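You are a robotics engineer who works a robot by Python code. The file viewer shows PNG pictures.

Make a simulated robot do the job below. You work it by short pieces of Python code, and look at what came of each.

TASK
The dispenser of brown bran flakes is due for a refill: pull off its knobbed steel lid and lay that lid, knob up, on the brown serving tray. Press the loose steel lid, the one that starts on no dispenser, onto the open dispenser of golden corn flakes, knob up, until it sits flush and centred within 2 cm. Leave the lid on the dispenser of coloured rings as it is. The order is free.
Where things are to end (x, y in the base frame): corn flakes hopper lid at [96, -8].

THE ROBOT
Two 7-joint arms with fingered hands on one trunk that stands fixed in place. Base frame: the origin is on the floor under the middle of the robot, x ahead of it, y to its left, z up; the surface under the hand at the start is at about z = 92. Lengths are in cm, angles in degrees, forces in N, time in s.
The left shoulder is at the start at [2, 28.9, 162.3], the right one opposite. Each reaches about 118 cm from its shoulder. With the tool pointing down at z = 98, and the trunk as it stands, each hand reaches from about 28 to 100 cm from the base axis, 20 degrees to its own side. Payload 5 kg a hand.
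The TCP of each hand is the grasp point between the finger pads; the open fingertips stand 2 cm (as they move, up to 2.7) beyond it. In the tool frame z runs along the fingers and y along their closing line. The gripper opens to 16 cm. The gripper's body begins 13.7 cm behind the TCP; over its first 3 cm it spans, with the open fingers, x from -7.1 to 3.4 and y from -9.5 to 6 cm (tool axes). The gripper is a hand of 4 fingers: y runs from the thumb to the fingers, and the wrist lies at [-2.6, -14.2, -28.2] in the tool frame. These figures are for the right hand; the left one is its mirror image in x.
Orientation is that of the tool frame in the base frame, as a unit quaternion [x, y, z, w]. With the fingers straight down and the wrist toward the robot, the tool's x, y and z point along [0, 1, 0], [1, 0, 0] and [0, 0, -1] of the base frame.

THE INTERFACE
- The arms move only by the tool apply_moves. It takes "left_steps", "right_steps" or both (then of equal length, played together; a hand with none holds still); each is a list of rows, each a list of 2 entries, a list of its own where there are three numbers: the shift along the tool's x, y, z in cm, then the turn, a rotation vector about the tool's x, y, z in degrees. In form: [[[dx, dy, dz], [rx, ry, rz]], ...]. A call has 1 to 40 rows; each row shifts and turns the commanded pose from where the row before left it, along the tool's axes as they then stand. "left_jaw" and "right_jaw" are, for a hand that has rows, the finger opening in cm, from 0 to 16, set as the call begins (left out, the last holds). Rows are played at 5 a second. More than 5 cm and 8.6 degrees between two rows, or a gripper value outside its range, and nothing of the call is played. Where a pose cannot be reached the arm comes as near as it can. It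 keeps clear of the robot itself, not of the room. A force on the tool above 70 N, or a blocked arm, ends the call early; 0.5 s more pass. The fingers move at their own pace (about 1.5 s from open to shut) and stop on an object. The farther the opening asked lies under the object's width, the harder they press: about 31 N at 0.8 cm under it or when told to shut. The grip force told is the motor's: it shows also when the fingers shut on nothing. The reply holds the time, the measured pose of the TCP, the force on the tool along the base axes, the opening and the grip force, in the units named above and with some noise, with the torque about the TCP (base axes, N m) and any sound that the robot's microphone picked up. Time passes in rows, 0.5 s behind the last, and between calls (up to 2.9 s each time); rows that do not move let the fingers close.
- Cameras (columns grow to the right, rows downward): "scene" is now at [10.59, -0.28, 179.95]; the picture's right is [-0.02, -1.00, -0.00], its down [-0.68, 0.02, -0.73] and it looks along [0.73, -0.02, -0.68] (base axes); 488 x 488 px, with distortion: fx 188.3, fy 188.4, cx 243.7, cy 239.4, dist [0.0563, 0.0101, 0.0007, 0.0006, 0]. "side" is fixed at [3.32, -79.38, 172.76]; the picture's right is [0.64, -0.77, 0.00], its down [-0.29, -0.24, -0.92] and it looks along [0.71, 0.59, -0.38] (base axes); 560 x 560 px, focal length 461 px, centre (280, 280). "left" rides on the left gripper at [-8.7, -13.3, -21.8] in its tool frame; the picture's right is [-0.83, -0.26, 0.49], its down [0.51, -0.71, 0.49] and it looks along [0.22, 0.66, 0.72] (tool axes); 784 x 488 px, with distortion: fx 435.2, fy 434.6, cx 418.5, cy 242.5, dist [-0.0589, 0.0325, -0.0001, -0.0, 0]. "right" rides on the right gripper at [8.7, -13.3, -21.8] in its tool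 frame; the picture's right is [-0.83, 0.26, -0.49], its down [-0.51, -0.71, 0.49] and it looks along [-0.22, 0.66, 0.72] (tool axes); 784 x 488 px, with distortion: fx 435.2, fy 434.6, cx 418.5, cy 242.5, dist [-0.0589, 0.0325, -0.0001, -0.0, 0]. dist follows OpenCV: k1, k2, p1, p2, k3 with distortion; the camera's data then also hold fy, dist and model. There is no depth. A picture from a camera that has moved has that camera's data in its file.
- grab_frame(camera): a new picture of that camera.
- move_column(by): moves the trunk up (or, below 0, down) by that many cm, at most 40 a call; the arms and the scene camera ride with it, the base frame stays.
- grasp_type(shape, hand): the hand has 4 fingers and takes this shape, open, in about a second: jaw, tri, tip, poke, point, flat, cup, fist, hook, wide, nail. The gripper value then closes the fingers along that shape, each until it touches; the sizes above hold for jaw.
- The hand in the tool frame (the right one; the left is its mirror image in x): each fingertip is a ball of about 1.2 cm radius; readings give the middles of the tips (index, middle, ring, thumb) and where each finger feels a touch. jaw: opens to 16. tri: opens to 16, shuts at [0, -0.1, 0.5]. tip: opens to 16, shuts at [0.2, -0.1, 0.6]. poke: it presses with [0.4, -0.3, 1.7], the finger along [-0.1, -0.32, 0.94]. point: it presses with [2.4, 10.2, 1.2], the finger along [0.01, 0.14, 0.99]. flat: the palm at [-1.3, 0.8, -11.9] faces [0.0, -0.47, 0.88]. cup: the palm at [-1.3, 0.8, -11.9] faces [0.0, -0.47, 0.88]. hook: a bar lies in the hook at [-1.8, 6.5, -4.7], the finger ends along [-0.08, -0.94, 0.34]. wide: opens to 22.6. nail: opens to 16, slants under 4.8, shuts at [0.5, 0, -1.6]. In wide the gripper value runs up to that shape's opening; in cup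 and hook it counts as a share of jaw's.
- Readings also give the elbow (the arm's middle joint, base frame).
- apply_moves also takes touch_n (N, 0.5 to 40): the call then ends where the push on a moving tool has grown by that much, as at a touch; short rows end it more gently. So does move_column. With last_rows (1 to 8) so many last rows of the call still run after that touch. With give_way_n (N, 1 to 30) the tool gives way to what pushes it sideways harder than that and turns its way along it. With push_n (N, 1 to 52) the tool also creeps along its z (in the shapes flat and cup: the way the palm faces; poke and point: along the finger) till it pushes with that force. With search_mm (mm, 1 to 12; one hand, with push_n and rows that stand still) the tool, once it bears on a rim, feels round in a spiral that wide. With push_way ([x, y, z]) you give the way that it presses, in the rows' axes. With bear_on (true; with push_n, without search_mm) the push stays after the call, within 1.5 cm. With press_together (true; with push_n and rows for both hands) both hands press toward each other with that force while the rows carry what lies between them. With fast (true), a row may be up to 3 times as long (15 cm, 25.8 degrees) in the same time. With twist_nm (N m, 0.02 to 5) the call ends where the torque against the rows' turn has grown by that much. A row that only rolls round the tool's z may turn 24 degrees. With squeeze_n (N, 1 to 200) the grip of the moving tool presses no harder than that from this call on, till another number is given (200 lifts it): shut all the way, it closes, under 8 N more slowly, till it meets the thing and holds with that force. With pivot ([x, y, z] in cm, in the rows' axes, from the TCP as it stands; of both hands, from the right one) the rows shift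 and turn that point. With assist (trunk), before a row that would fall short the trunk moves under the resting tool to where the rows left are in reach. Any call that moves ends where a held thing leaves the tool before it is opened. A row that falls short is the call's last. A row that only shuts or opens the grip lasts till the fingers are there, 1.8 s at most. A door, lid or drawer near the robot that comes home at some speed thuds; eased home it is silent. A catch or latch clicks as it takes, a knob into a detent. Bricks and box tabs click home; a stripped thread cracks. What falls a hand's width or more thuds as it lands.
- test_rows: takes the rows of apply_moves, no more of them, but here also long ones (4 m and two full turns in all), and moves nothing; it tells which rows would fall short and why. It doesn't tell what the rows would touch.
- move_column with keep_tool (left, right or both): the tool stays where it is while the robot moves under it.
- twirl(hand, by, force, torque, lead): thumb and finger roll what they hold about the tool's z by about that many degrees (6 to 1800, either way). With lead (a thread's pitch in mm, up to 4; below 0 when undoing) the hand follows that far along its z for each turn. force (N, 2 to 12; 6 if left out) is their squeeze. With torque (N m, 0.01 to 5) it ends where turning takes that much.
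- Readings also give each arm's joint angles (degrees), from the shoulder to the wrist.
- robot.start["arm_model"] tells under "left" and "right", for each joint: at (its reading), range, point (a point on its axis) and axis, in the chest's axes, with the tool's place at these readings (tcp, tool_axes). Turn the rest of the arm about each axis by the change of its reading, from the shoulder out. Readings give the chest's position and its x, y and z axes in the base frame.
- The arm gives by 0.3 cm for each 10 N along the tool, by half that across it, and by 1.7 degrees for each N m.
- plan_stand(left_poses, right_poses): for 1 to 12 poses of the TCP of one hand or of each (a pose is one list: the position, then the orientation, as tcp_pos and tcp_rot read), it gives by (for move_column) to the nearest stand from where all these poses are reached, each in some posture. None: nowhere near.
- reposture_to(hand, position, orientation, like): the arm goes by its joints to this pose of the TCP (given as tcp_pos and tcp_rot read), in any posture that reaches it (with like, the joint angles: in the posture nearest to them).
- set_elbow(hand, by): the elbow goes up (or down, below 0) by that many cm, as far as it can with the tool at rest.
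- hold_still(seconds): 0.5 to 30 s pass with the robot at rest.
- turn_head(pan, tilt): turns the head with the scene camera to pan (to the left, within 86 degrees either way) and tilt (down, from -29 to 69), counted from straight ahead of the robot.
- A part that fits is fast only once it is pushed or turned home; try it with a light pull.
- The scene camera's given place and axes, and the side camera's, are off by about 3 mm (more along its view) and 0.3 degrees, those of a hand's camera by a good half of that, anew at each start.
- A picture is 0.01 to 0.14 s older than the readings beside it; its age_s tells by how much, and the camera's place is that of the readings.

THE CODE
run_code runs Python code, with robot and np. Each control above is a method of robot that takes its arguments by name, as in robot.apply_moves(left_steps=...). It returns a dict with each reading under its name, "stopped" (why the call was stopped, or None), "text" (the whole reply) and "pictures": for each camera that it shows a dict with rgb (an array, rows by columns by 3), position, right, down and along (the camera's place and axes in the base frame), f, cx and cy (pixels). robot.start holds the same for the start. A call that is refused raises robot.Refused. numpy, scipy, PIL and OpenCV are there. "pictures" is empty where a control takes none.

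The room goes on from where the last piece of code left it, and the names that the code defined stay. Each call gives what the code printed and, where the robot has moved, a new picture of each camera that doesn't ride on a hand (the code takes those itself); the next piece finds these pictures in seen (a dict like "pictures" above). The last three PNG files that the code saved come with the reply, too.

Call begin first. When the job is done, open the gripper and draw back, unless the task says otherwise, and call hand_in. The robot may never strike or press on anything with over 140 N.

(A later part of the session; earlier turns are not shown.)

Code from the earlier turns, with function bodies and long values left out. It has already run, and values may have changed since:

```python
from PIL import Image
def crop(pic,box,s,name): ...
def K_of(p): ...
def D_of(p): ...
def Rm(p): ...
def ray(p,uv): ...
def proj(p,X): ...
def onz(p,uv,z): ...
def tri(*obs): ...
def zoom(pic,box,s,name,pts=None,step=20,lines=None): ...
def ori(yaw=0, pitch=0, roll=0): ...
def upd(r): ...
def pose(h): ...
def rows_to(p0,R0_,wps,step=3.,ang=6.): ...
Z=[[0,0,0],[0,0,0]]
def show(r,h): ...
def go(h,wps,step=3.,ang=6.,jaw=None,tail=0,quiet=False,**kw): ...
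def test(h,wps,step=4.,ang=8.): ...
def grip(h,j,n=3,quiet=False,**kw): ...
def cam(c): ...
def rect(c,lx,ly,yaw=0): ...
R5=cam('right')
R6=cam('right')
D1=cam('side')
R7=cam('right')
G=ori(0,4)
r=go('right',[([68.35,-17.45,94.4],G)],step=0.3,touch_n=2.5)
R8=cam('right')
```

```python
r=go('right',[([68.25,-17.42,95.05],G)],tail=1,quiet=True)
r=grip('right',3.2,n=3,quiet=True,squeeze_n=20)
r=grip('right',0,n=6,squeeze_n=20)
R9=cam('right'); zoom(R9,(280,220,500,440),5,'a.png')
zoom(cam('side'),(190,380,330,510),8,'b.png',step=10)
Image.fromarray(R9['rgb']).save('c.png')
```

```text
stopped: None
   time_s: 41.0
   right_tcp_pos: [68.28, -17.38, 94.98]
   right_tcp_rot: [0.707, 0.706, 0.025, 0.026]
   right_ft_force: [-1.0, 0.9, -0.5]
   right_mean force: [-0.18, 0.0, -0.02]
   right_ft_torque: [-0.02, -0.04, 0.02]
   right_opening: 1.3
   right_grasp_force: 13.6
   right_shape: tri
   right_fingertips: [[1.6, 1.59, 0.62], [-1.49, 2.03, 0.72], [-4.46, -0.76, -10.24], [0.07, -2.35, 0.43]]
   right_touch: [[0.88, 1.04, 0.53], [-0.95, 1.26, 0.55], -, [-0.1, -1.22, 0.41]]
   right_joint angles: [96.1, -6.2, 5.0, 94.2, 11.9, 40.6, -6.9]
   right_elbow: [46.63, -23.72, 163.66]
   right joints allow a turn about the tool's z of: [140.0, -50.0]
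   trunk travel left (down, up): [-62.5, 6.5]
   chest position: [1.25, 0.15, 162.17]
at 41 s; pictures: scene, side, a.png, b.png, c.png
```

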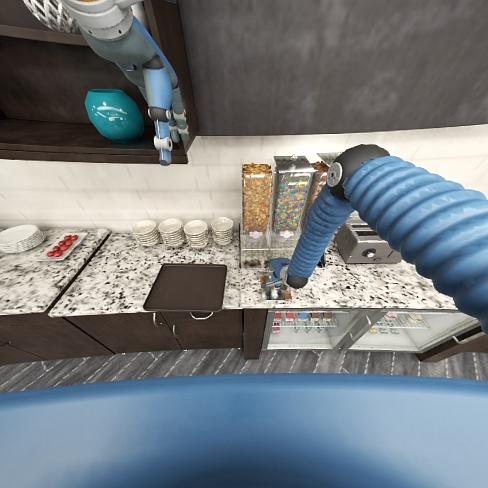

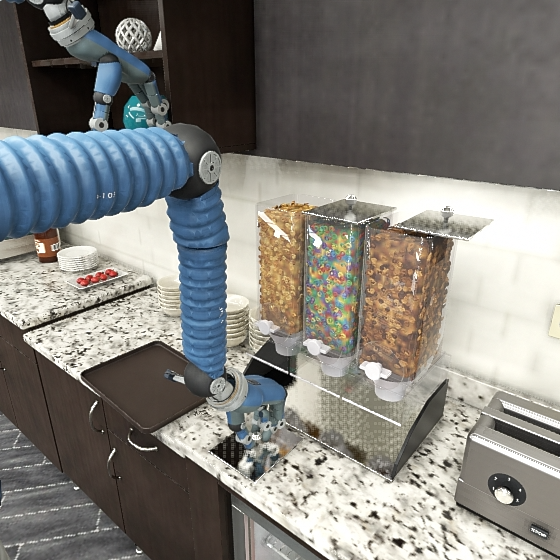

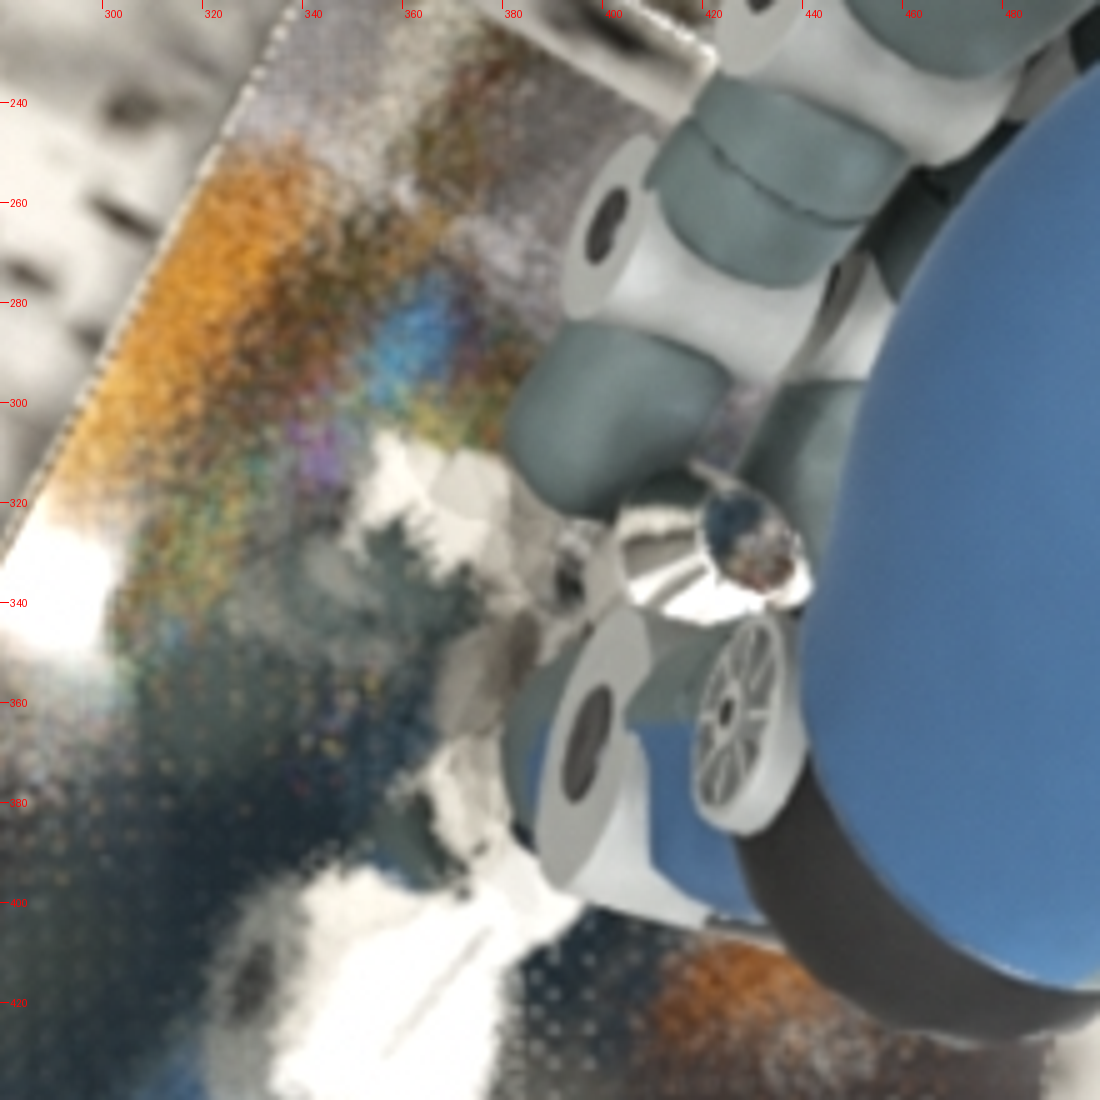

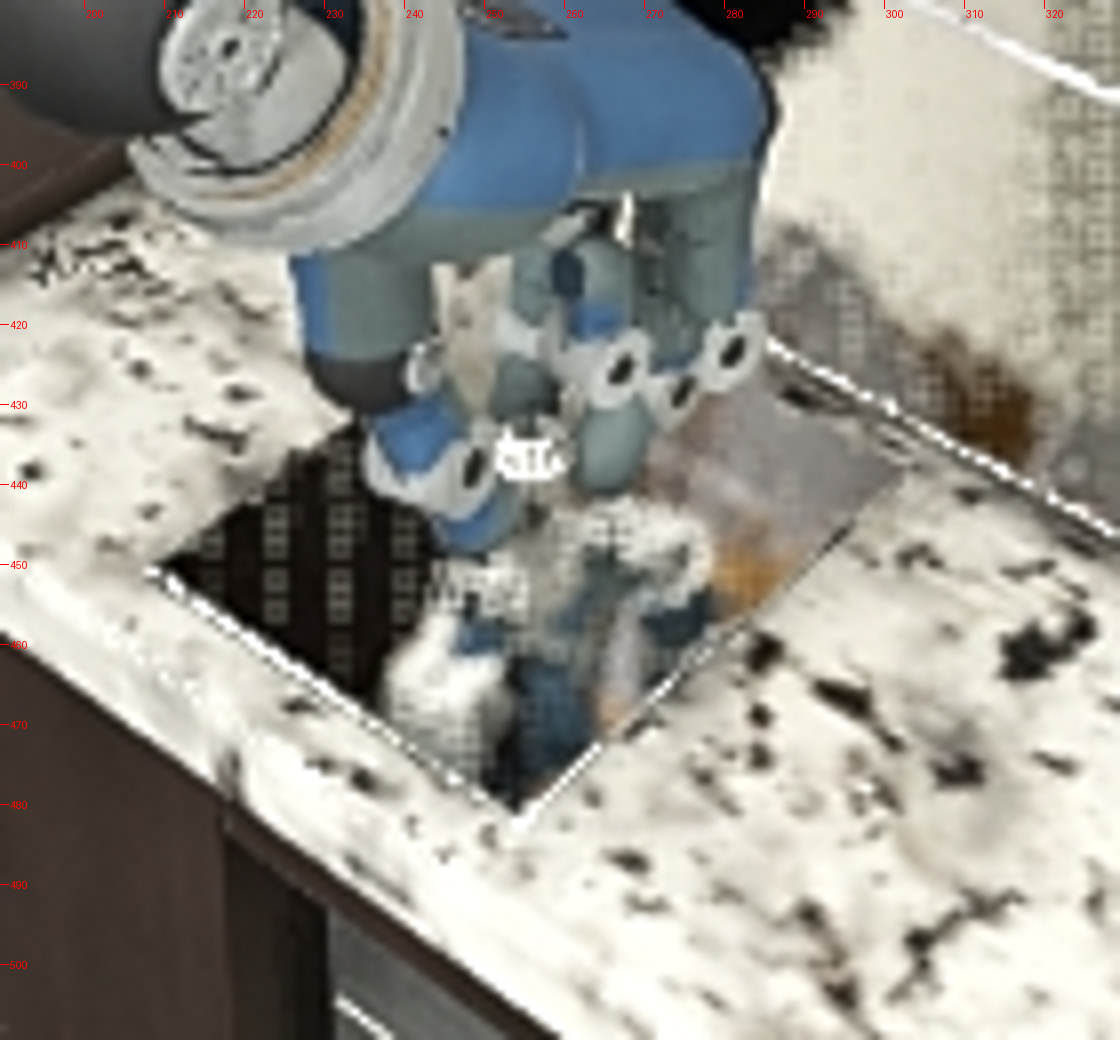

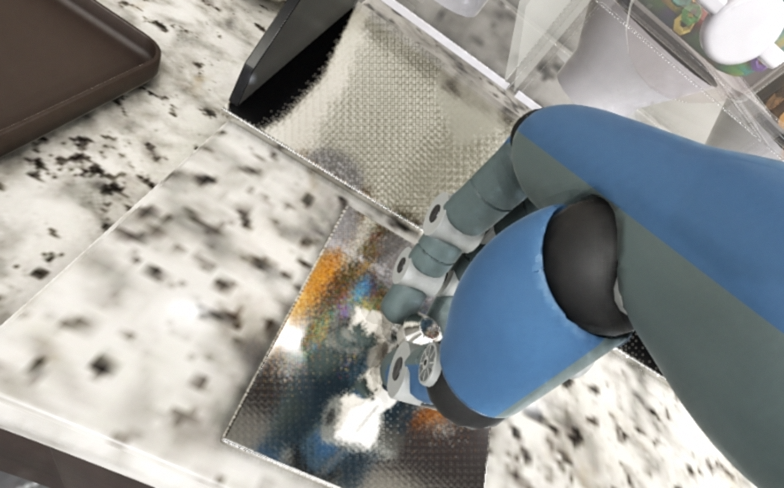

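```python
r=go('right',[([68.25,-17.4,97.2],G)],step=0.5,tail=4)
R10=cam('right'); Image.fromarray(R10['rgb']).save('c.png')
D2=cam('side')
zoom(D2,(190,380,330,510),8,'b.png',step=10)
```

```text
stopped: None
   time_s: 42.9
   right_tcp_pos: [68.19, -17.46, 97.13]
   right_tcp_rot: [0.704, 0.709, 0.024, 0.022]
   right_ft_force: [-0.1, -0.6, -1.8]
   right_mean force: [0.03, 0.05, -1.64]
   right_ft_torque: [0.0, 0.02, 0.02]
   right_opening: 1.17
   right_grasp_force: 19.7
   right_shape: tri
   right_fingertips: [[1.51, 1.69, 0.56], [-1.6, 1.94, 0.7], [-4.47, -0.57, -10.43], [0.12, -2.2, 0.44]]
   right_touch: [[0.93, 0.93, 0.53], [-0.97, 1.19, 0.49], -, [-0.19, -1.2, 0.44]]
   right_joint angles: [99.1, -5.9, 5.2, 96.6, 11.5, 39.4, -7.0]
   right_elbow: [46.45, -23.71, 166.05]
   right joints allow a turn about the tool's z of: [150.0, -50.0]
   trunk travel left (down, up): [-62.5, 6.5]
   chest position: [1.26, 0.15, 162.17]
at 43 s; pictures: scene, side, c.png, b.png
```

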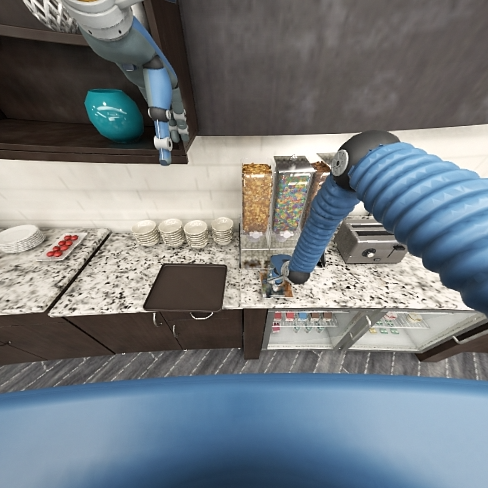

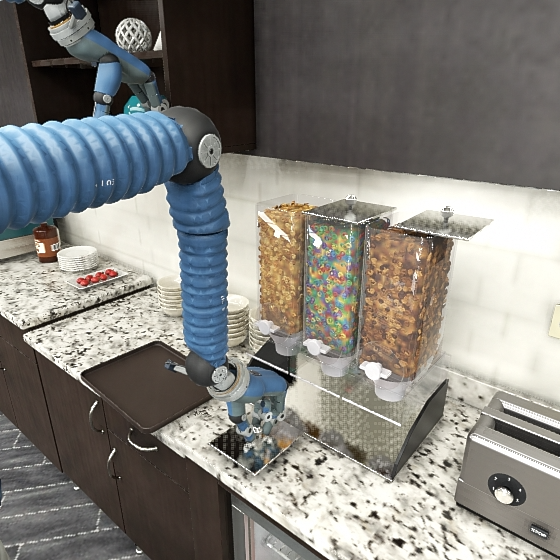

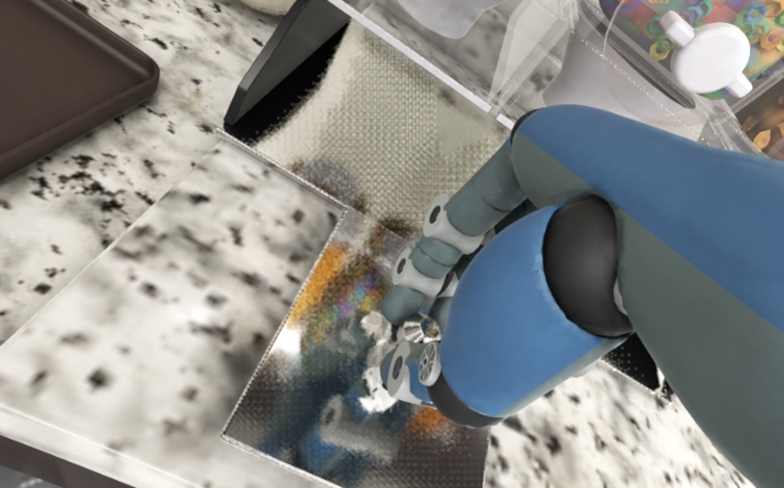

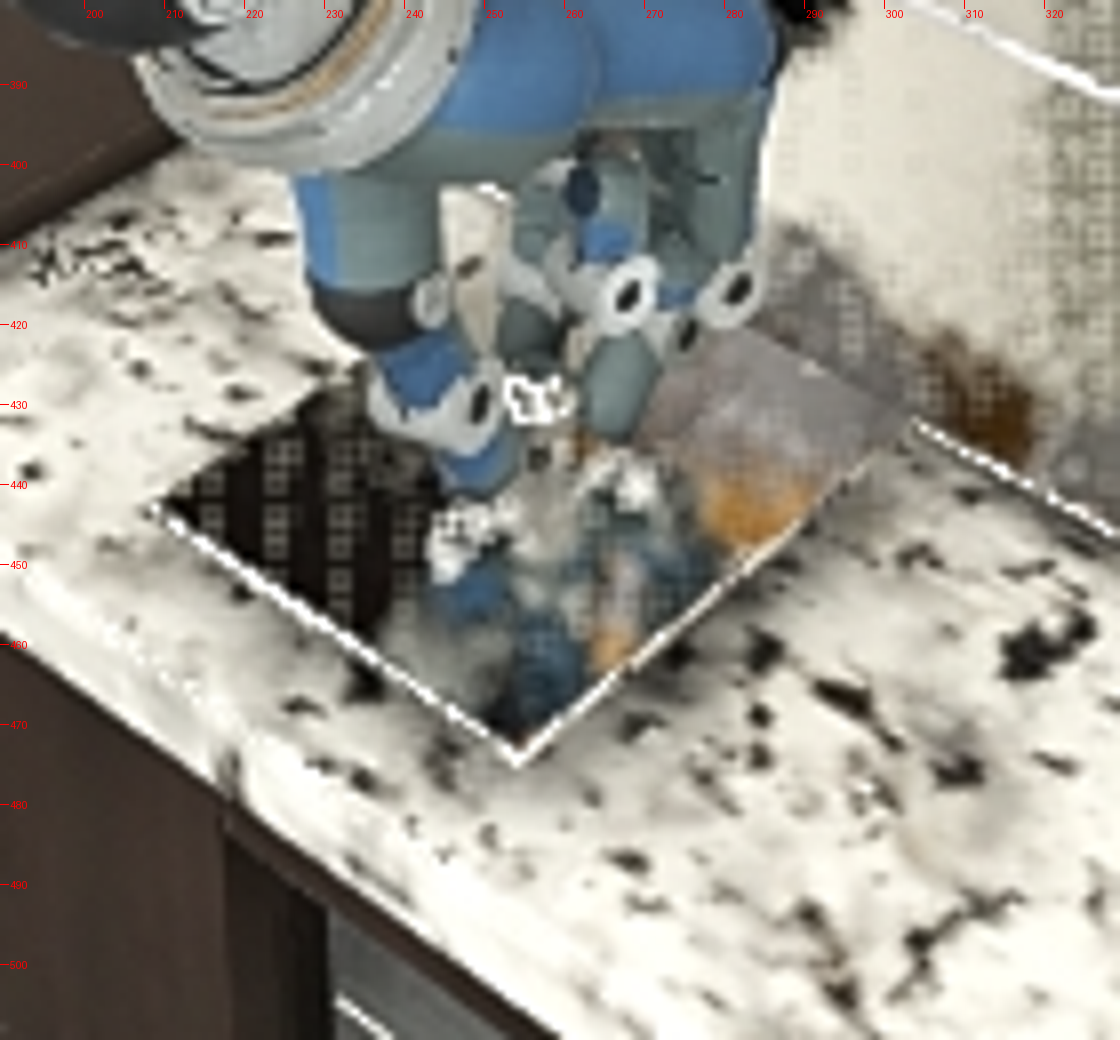

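```python
r=go('right',[([66,-17.4,104],G),([66,-17.4,146],G)],step=2,tail=1)
r=upd(robot.move_column(by=5.5)); show(r,'right')
test('right',[([75,-10,152],G),([85,-7.5,151.5],G),([96.1,-7.5,151.5],G),([96.1,-7.5,148.8],G)],step=2)
R11=cam('right'); Image.fromarray(R11['rgb']).save('c.png')
```

```text
stopped: None
   time_s: 48.9
   right_tcp_pos: [65.77, -17.38, 146.22]
   right_tcp_rot: [0.708, 0.705, 0.025, 0.027]
   right_ft_force: [-0.2, 0.4, -1.2]
   right_ft_torque: [0.02, 0.02, -0.01]
   right_opening: 1.2
   right_grasp_force: 20.0
   right_shape: tri
   right_fingertips: [[1.54, 1.45, 0.59], [-1.5, 1.94, 0.73], [-4.47, -0.57, -10.43], [0.12, -2.2, 0.44]]
   right_touch: [[0.91, 0.89, 0.48], [-1.12, 1.14, 0.45], -, [-0.05, -1.16, 0.51]]
   right_joint angles: [161.8, -9.9, 6.0, 120.8, 19.7, 1.1, -8.0]
   right_elbow: [18.83, -20.97, 203.16]
   right joints allow a turn about the tool's z of: [10.0, -220.0]
   trunk travel left (down, up): [-62.5, 6.5]
   chest position: [1.14, 0.18, 162.23]
stopped: None
   time_s: 50.3
   right_tcp_pos: [65.97, -17.38, 151.82]
   right_tcp_rot: [0.708, 0.706, 0.024, 0.025]
   right_ft_force: [-0.2, 0.3, -1.8]
   right_ft_torque: [-0.01, 0.06, 0.01]
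   right_opening: 1.2
   right_grasp_force: 19.7
   right_shape: tri
   right_fingertips: [[1.58, 1.43, 0.58], [-1.5, 1.94, 0.73], [-4.47, -0.57, -10.43], [0.12, -2.2, 0.44]]
   right_touch: [[0.91, 0.94, 0.48], [-0.94, 1.32, 0.5], -, [-0.06, -1.25, 0.49]]
   right_joint angles: [161.7, -9.7, 6.0, 120.8, 25.1, 1.1, -13.5]
   right_elbow: [19.03, -21.0, 208.6]
   trunk travel left (down, up): [-68.0, 1.0]
   chest position: [1.34, 0.17, 167.66]
every row is in reach
right fingertips at the last pose, as now bent (base frame): [[97.5, -6.0, 148.5], [97.9, -9.1, 148.4], [94.6, -12.1, 159.3], [93.8, -7.5, 148.3]]
at 50 s; pictures: scene, side, c.png
```

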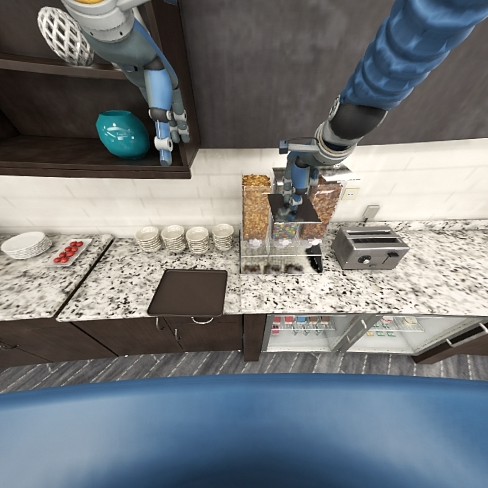

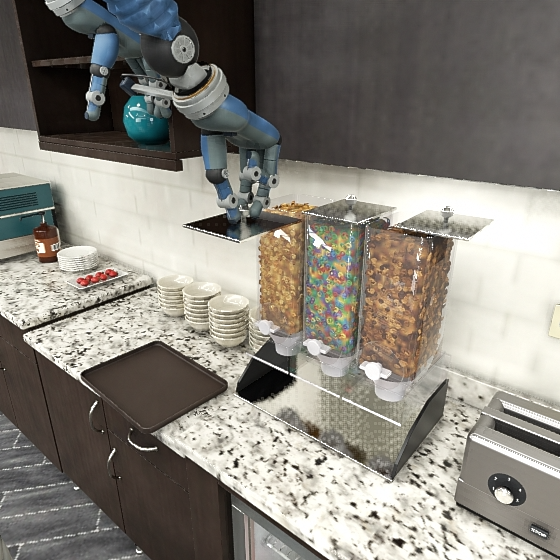

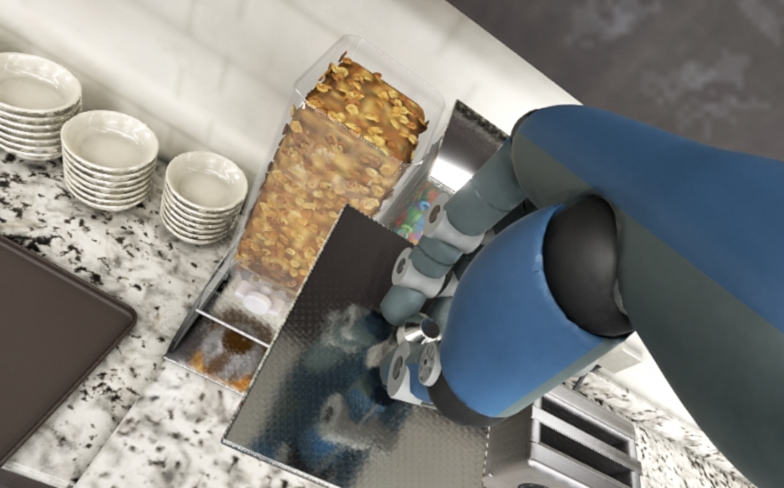

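```python
r=go('right',[([74,-9.5,152.3],G),([84,-7.3,152],G),([96,-7.3,151.5],G)],step=1.5,tail=3)
R12=cam('right'); L1=cam('left'); D3=cam('side')
Image.fromarray(R12['rgb']).save('a.png')
zoom(L1,(460,20,784,280),4,'b.png')
zoom(D3,(240,160,410,240),8,'c.png',step=10)
```

```text
stopped: None
   time_s: 56.7
   right_tcp_pos: [95.85, -7.44, 151.64]
   right_tcp_rot: [0.708, 0.706, 0.026, 0.027]
   right_ft_force: [0.2, -0.1, -1.2]
   right_mean force: [0.4, -0.17, -1.54]
   right_ft_torque: [0.02, 0.01, 0.05]
   right_opening: 1.18
   right_grasp_force: 20.6
   right_shape: tri
   right_fingertips: [[1.58, 1.62, 0.55], [-1.5, 1.94, 0.73], [-4.47, -0.57, -10.43], [0.12, -2.2, 0.44]]
   right_touch: [[0.87, 0.86, 0.59], [-1.05, 1.19, 0.45], -, [-0.06, -1.2, 0.51]]
   right_joint angles: [126.2, -18.7, -6.8, 56.0, 10.2, -29.2, 10.4]
   right_elbow: [38.49, -15.13, 189.93]
   right joints allow a turn about the tool's z of: [40.0, -50.0]
   trunk travel left (down, up): [-68.0, 1.0]
   chest position: [1.37, 0.42, 167.68]
at 57 s; pictures: scene, side, a.png, b.png, c.png
```

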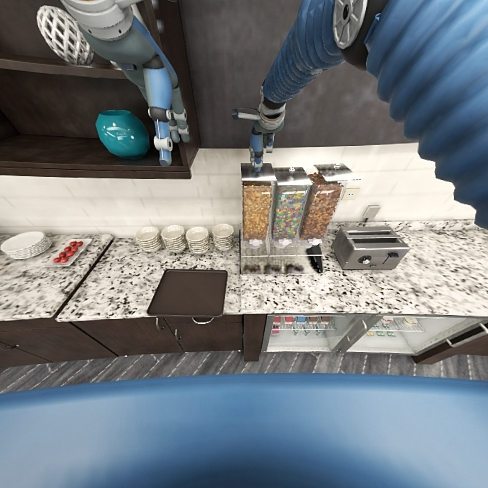

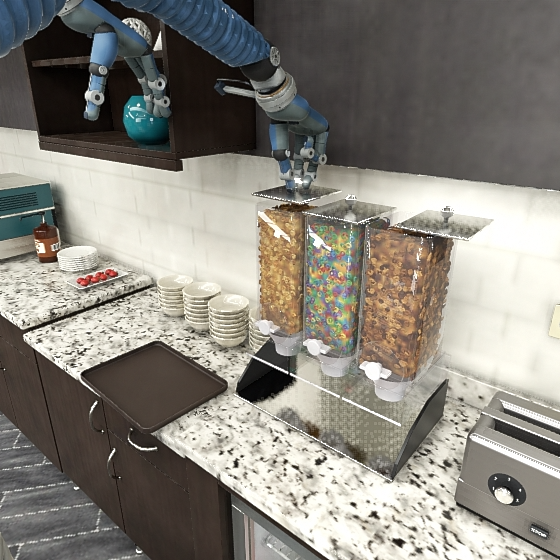

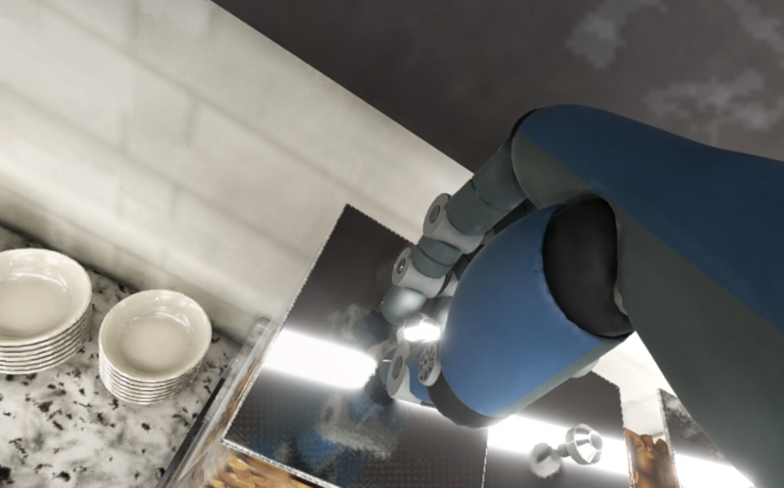

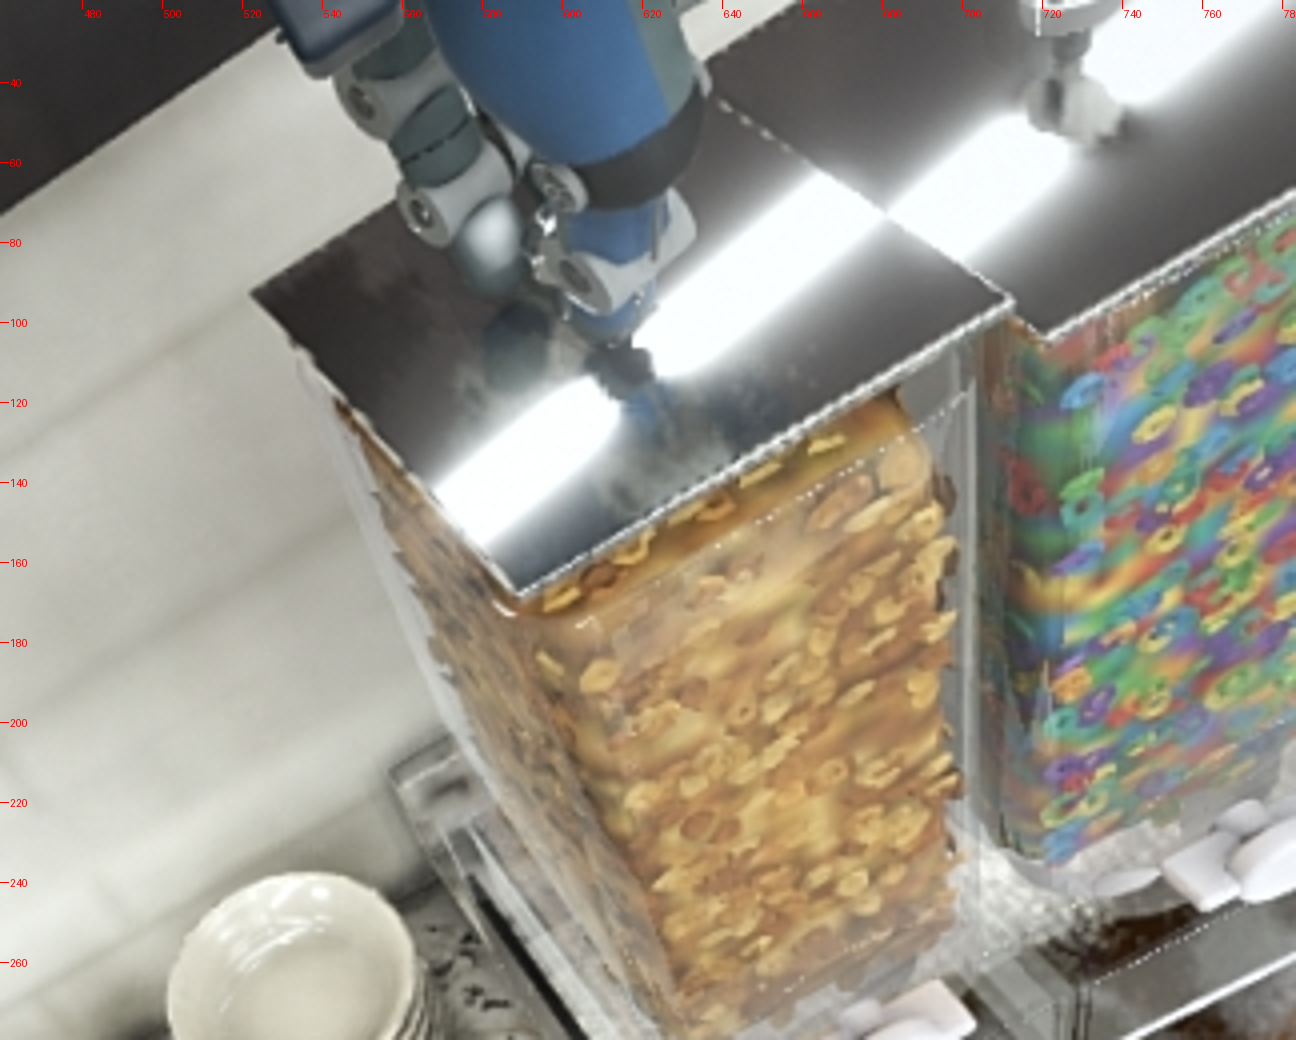

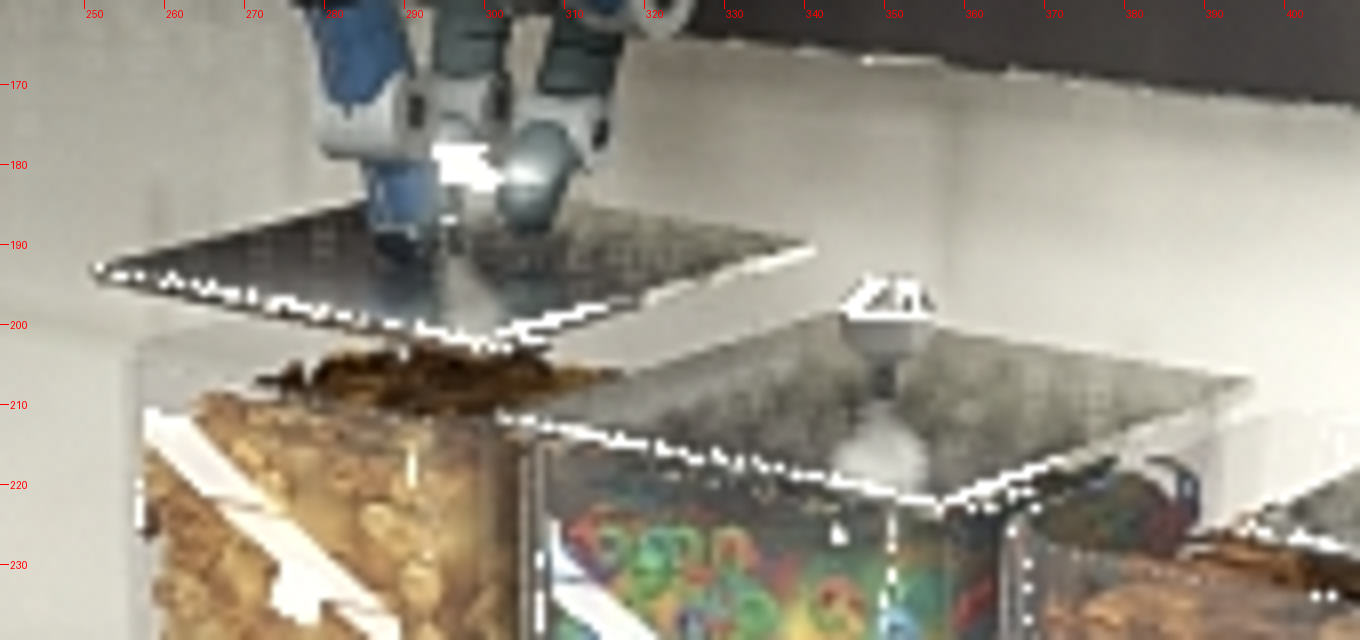

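```python
print('held FL',tri((L1,(588.5,168.5)),(D3,(250.5,193.3))), tri((L1,(588.5,168.5)),(D3,(250.5,193.3)),(R12,(222,441))))
print('held FR',tri((L1,(713,94.5)),(D3,(300.5,203))))
print('held BL',tri((L1,(521.5,92.5)),(R12,(347,203.5))))
print('rings FL',tri((L1,(720.5,104.5)),(D3,(301.5,211.5))))
print('held BR',onz(D3,(342,190),149.1))
print('rings knob',tri((R12,(583.5,444)),(D3,(350.3,199))), onz(R12,(583.5,444),149.2))
for uv in [(588.5,168.5),(713,94.5),(521.5,92.5)]: print(onz(L1,uv,149.1))
print(onz(L1,(720.5,104.5),146.75))
for uv in [(222,441),(347,203.5),(486,440),(484,486)]: print(onz(R12,uv,149.1))
for uv in [(587,172),(610,172),(640,157),(697,123)]: print('rim',onz(L1,uv,146.35))
```

```text
held FL (array([ 8.6930e+01, -7.0000e-02,  1.4906e+02]), [0.33, 0.33]) (array([ 8.6890e+01, -1.2000e-01,  1.4908e+02]), [0.33, 0.34, 0.06])
held FR (array([ 87.33, -15.43, 148.75]), [0.23, 0.23])
held BL (array([103.47,   0.18, 150.79]), [0.11, 0.11])
rings FL (array([ 86.97, -16.06, 146.93]), [0.26, 0.26])
held BR [103.85048043 -15.87723243 149.1       ]
rings knob (array([ 95.93, -23.34, 149.24]), [0.08, 0.08]) [ 96.0341823  -23.48693339 149.2       ]
[ 87.27306067  -0.26497086 149.1       ]
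[ 87.30172308 -15.41691723 149.1       ]
[105.72886006  -0.15918309 149.1       ]
[ 87.39647918 -16.39232033 146.75      ]
[ 86.87224881  -0.18216612 149.1       ]
[1.05100134e+02 2.50156077e-02 1.49100000e+02]
[ 92.95934069 -14.91350723 149.1       ]
[ 90.21825552 -15.16231209 149.1       ]
rim [ 89.15259673  -0.51642096 146.35      ]
rim [ 87.3541942  -2.5475577 146.35     ]
rim [ 87.02669662  -6.2283195  146.35      ]
rim [ 87.11309253 -13.38000754 146.35      ]
at 57 s; pictures: none, as the robot has not moved
```

```python
def rel(h,d,n,tail=0,jaw=None,quiet=False,**kw):
    p,Rr=pose(h)
    rows=[[[float(x) for x in Rr.inv().apply(np.array(d,float)/n)],[0,0,0]]]*n+[Z]*tail
    a={h+'_steps':rows}
    if jaw is not None: a[h+'_jaw']=jaw
    r=upd(robot.apply_moves(**a,**kw))
    if not quiet: show(r,h)
    return r
r=rel('right',[0.05,0,-3.2],14,touch_n=4)
R13=cam('right'); L2=cam('left'); D4=cam('side')
zoom(L2,(460,20,784,280),4,'b.png')
zoom(D4,(240,160,410,240),8,'c.png',step=10)
```

```text
stopped: stopped in row 13 (right hand): the force on the tool changed by as much as was asked; the commanded pose now lies on the row's line, as far along as the tool got
   time_s: 59.7
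   right_tcp_pos: [95.95, -7.49, 149.62]
   right_tcp_rot: [0.708, 0.706, 0.025, 0.027]
   right_ft_force: [0.6, -0.3, 0.9]
   right_ft_torque: [0.0, 0.02, -0.02]
   right_opening: 1.19
   right_grasp_force: 19.8
   right_shape: tri
   right_fingertips: [[1.58, 1.62, 0.55], [-1.5, 1.94, 0.73], [-4.47, -0.57, -10.43], [0.12, -2.2, 0.44]]
   right_touch: [[0.93, 0.83, 0.49], [-0.88, 1.22, 0.54], -, [-0.07, -1.25, 0.54]]
   right_joint angles: [124.9, -18.8, -6.9, 56.7, 10.0, -27.4, 10.7]
   right_elbow: [38.76, -14.86, 189.16]
   right joints allow a turn about the tool's z of: [40.0, -50.0]
   trunk travel left (down, up): [-68.0, 1.0]
   chest position: [1.41, 0.42, 167.68]
   stopped in row 13 (right hand): the force on the tool changed by as much as was asked; the commanded pose now lies on the row's line, as far along as the tool got
at 60 s; pictures: scene, side, b.png, c.png
```

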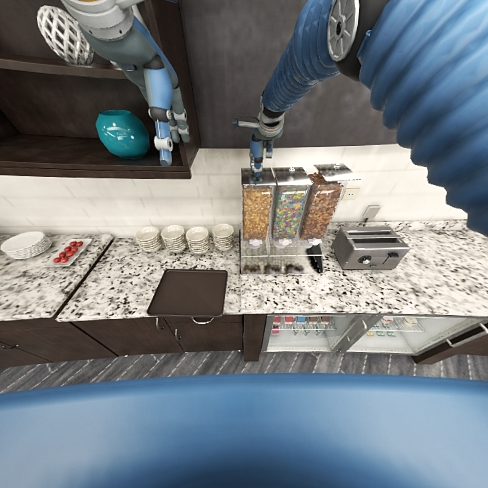

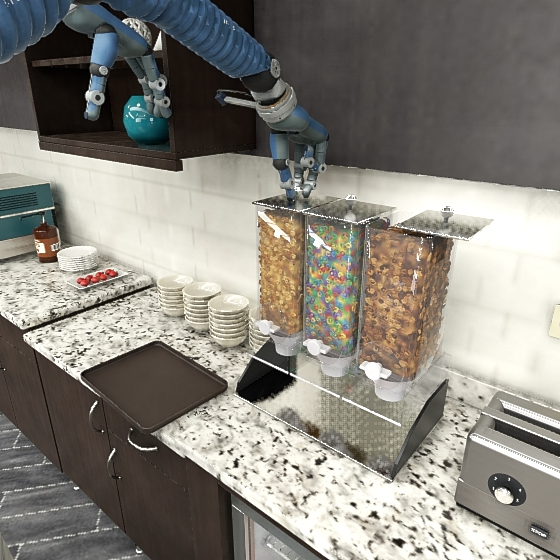

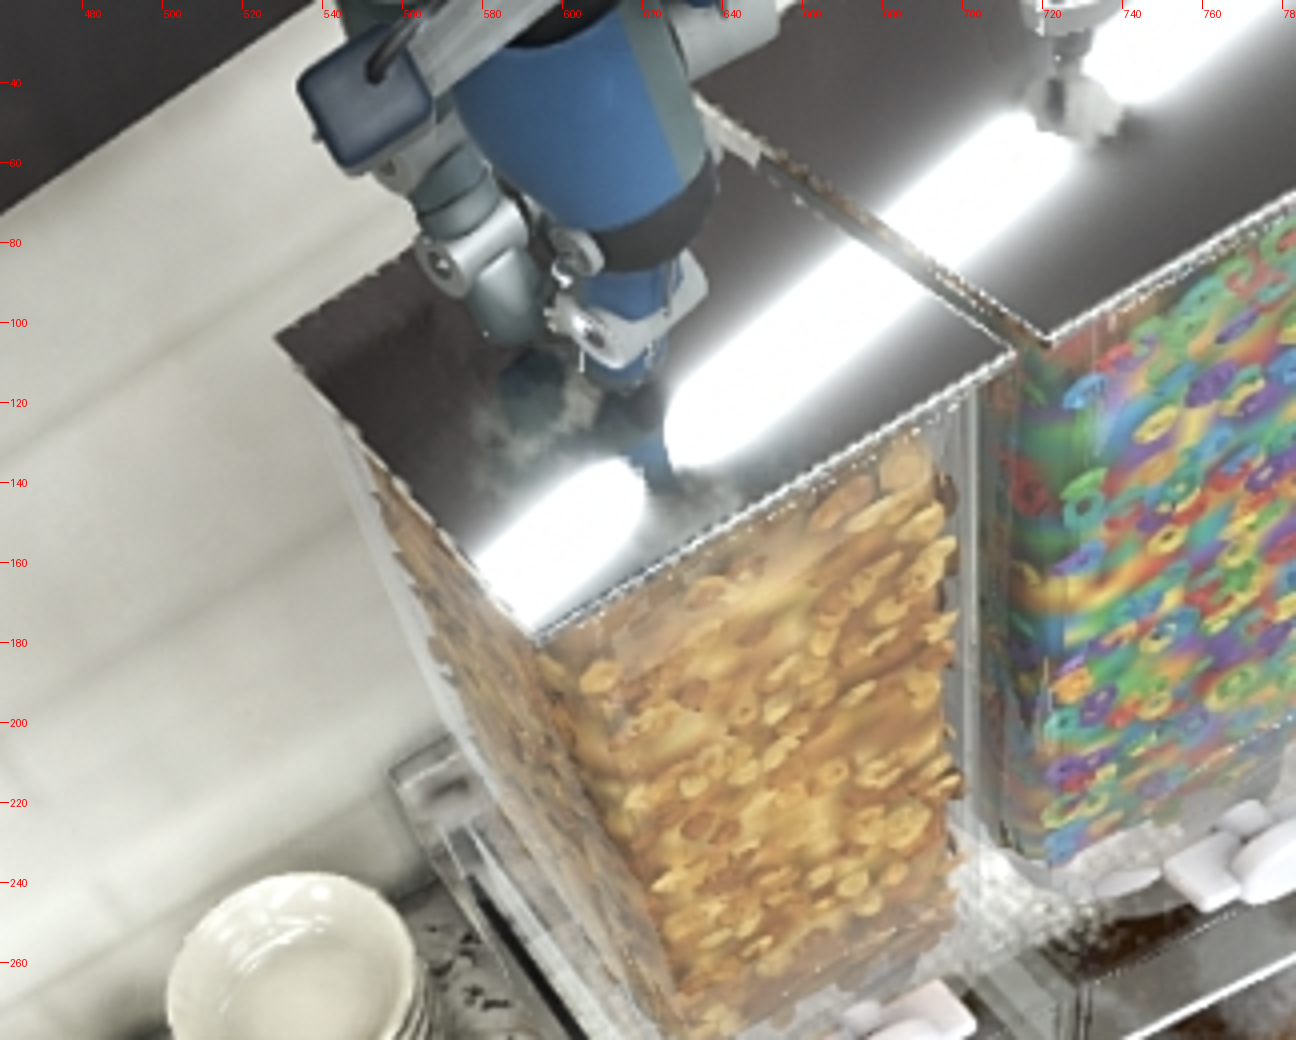

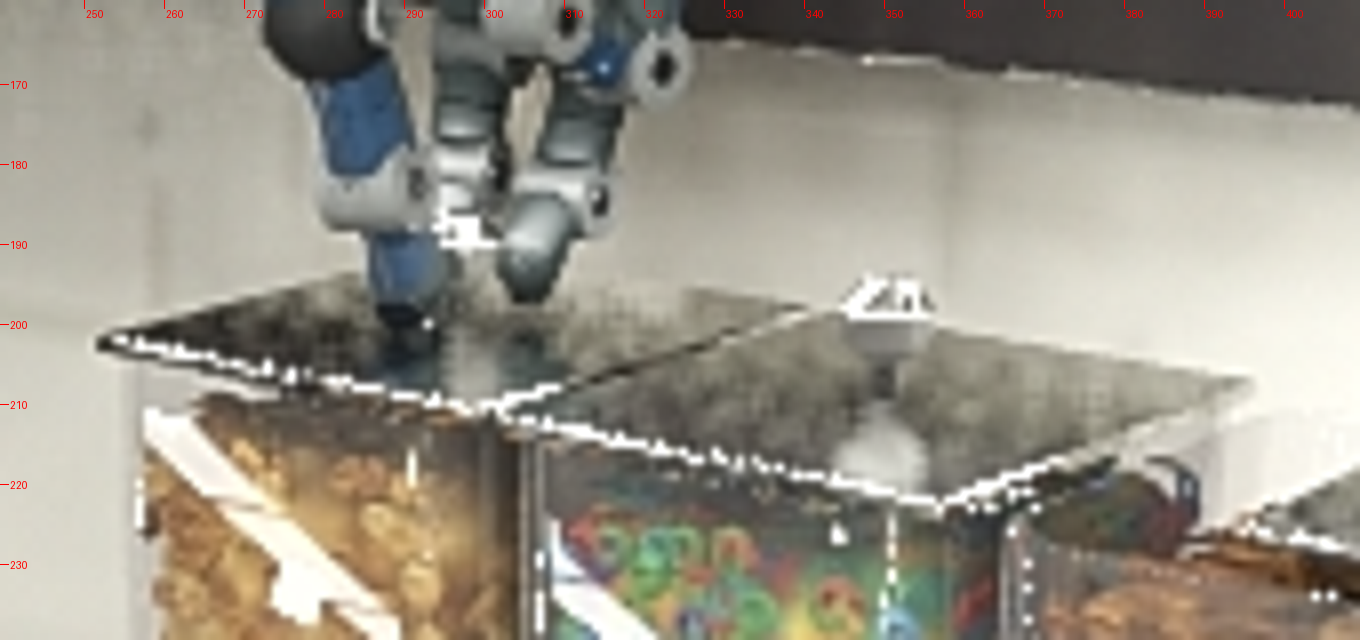

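```python
p,Rr=pose('right')
way=[float(x) for x in Rr.inv().apply([0,0,-1])]
r=upd(robot.apply_moves(right_steps=[Z]*10,push_n=12,push_way=way)); show(r,'right')
L3=cam('left'); D5=cam('side')
zoom(L3,(460,20,784,280),4,'b.png')
zoom(D5,(240,160,410,240),8,'c.png',step=10)
```

```text
stopped: None
   time_s: 61.9
   right_tcp_pos: [95.93, -7.47, 149.57]
   right_tcp_rot: [0.708, 0.706, 0.026, 0.027]
   right_ft_force: [-2.7, -2.1, 9.9]
   right_mean force: [-1.89, -1.08, 8.56]
   right_ft_torque: [-0.02, 0.07, -0.01]
   right_opening: 1.2
   right_grasp_force: 20.7
   right_shape: tri
   right_fingertips: [[1.57, 1.48, 0.67], [-1.5, 1.94, 0.73], [-4.47, -0.57, -10.43], [0.12, -2.2, 0.44]]
   right_touch: [[0.94, 0.95, 0.56], [-1.01, 1.18, 0.44], -, [-0.11, -1.14, 0.56]]
   right_joint angles: [124.6, -18.9, -7.1, 56.3, 10.0, -27.3, 10.9]
   right_elbow: [38.88, -15.23, 188.95]
   right joints allow a turn about the tool's z of: [40.0, -50.0]
   trunk travel left (down, up): [-68.0, 1.0]
   chest position: [1.24, 0.16, 167.99]
at 62 s; pictures: scene, side, b.png, c.png
```

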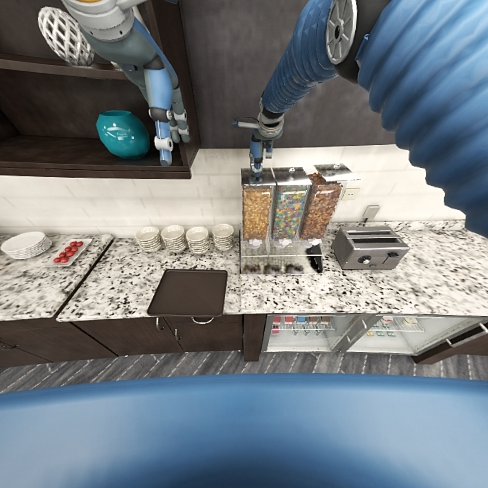

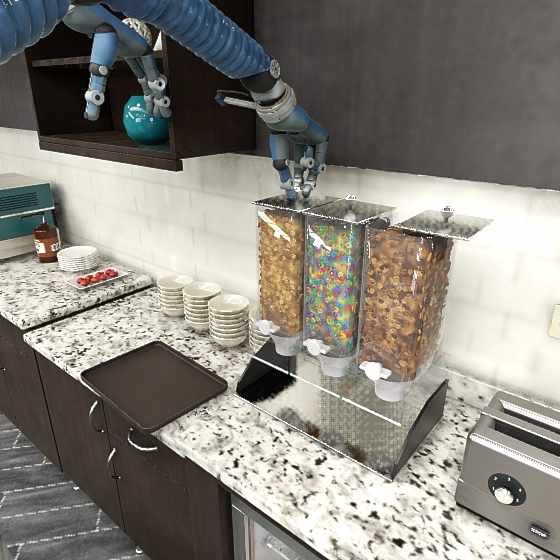

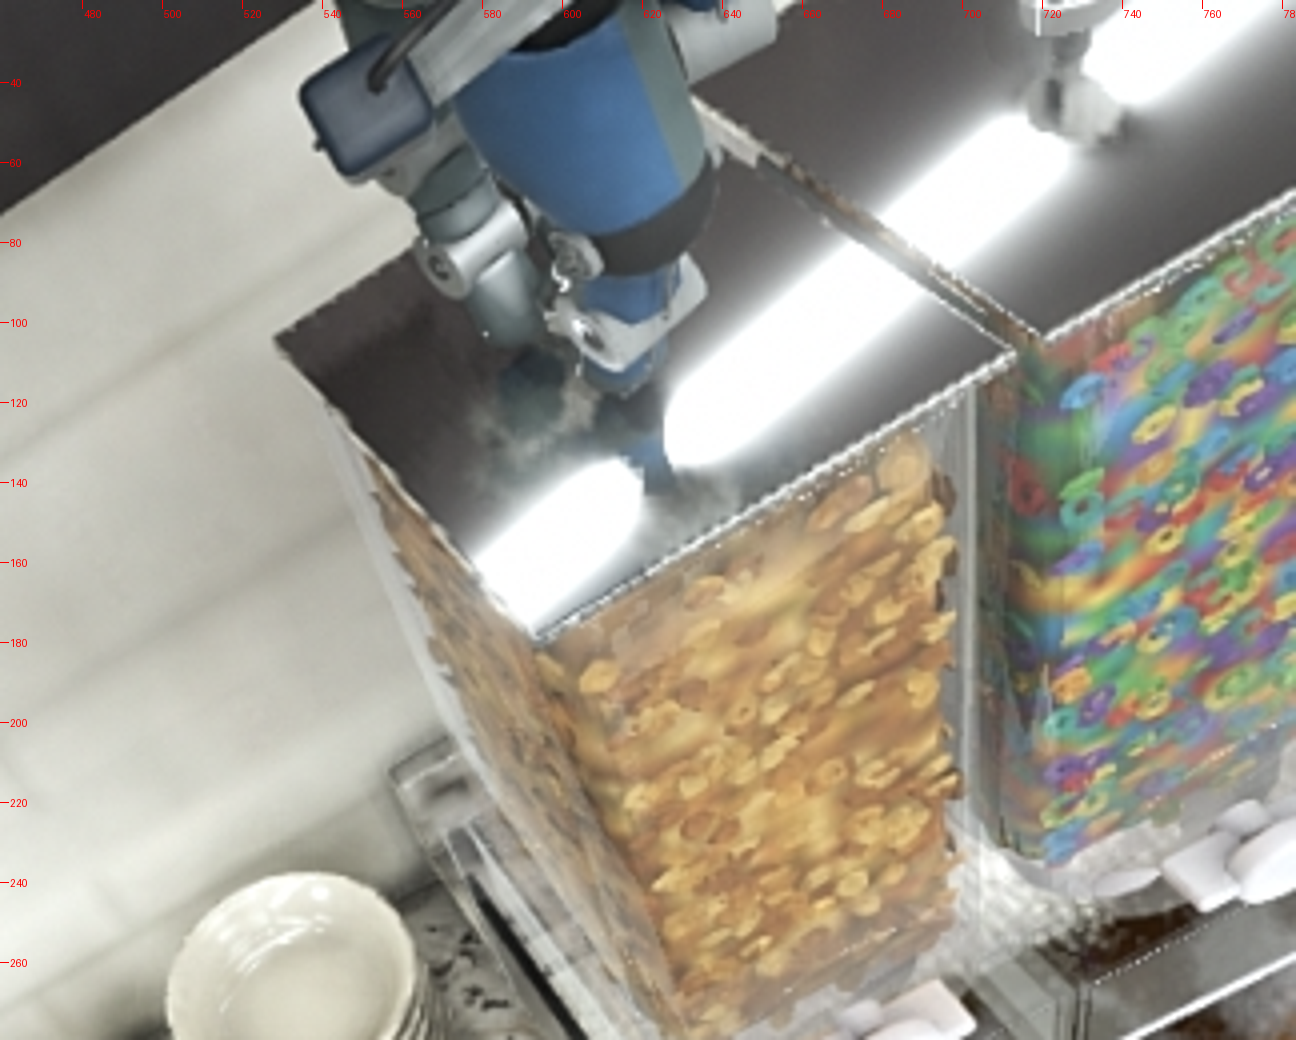

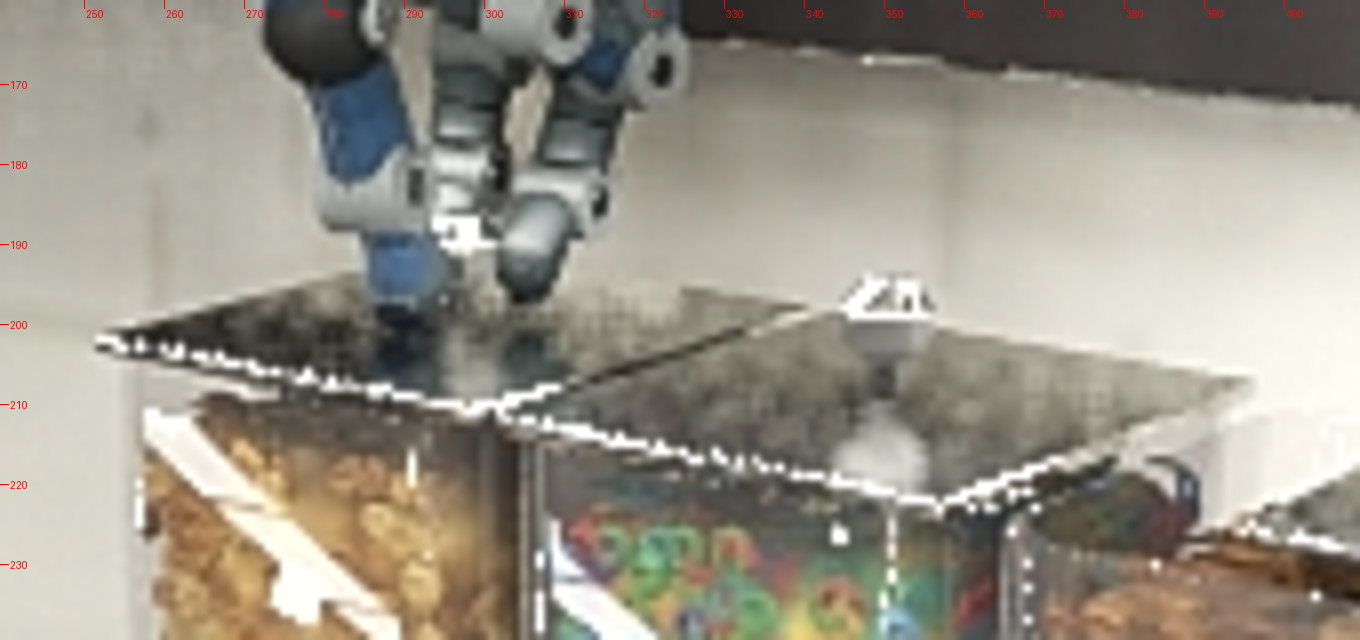

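```python
r=upd(robot.apply_moves(right_steps=[Z]*14,push_n=23,push_way=way)); show(r,'right')
L4=cam('left'); D6=cam('side')
zoom(L4,(460,20,784,280),4,'b.png')
zoom(D6,(240,160,410,240),8,'c.png',step=10)
```

```text
stopped: None
   time_s: 64.9
   right_tcp_pos: [95.98, -7.55, 149.33]
   right_tcp_rot: [0.708, 0.706, 0.027, 0.026]
   right_ft_force: [-4.4, -0.7, 21.9]
   right_mean force: [-4.47, -1.26, 20.2]
   right_ft_torque: [0.02, 0.29, 0.0]
   right_opening: 1.24
   right_grasp_force: 19.7
   right_shape: tri
   right_fingertips: [[1.57, 1.48, 0.67], [-1.46, 1.87, 0.53], [-4.47, -0.57, -10.43], [0.12, -2.2, 0.44]]
   right_touch: [[0.85, 0.89, 0.58], [-0.97, 1.2, 0.51], -, [0.1, -1.6, 0.84]]
   right_joint angles: [124.0, -18.6, -7.1, 55.5, 9.9, -27.6, 10.8]
   right_elbow: [39.0, -14.89, 188.8]
   right joints allow a turn about the tool's z of: [40.0, -50.0]
   trunk travel left (down, up): [-68.0, 1.0]
   chest position: [1.0, 0.38, 167.76]
at 65 s; pictures: scene, side, b.png, c.png
```

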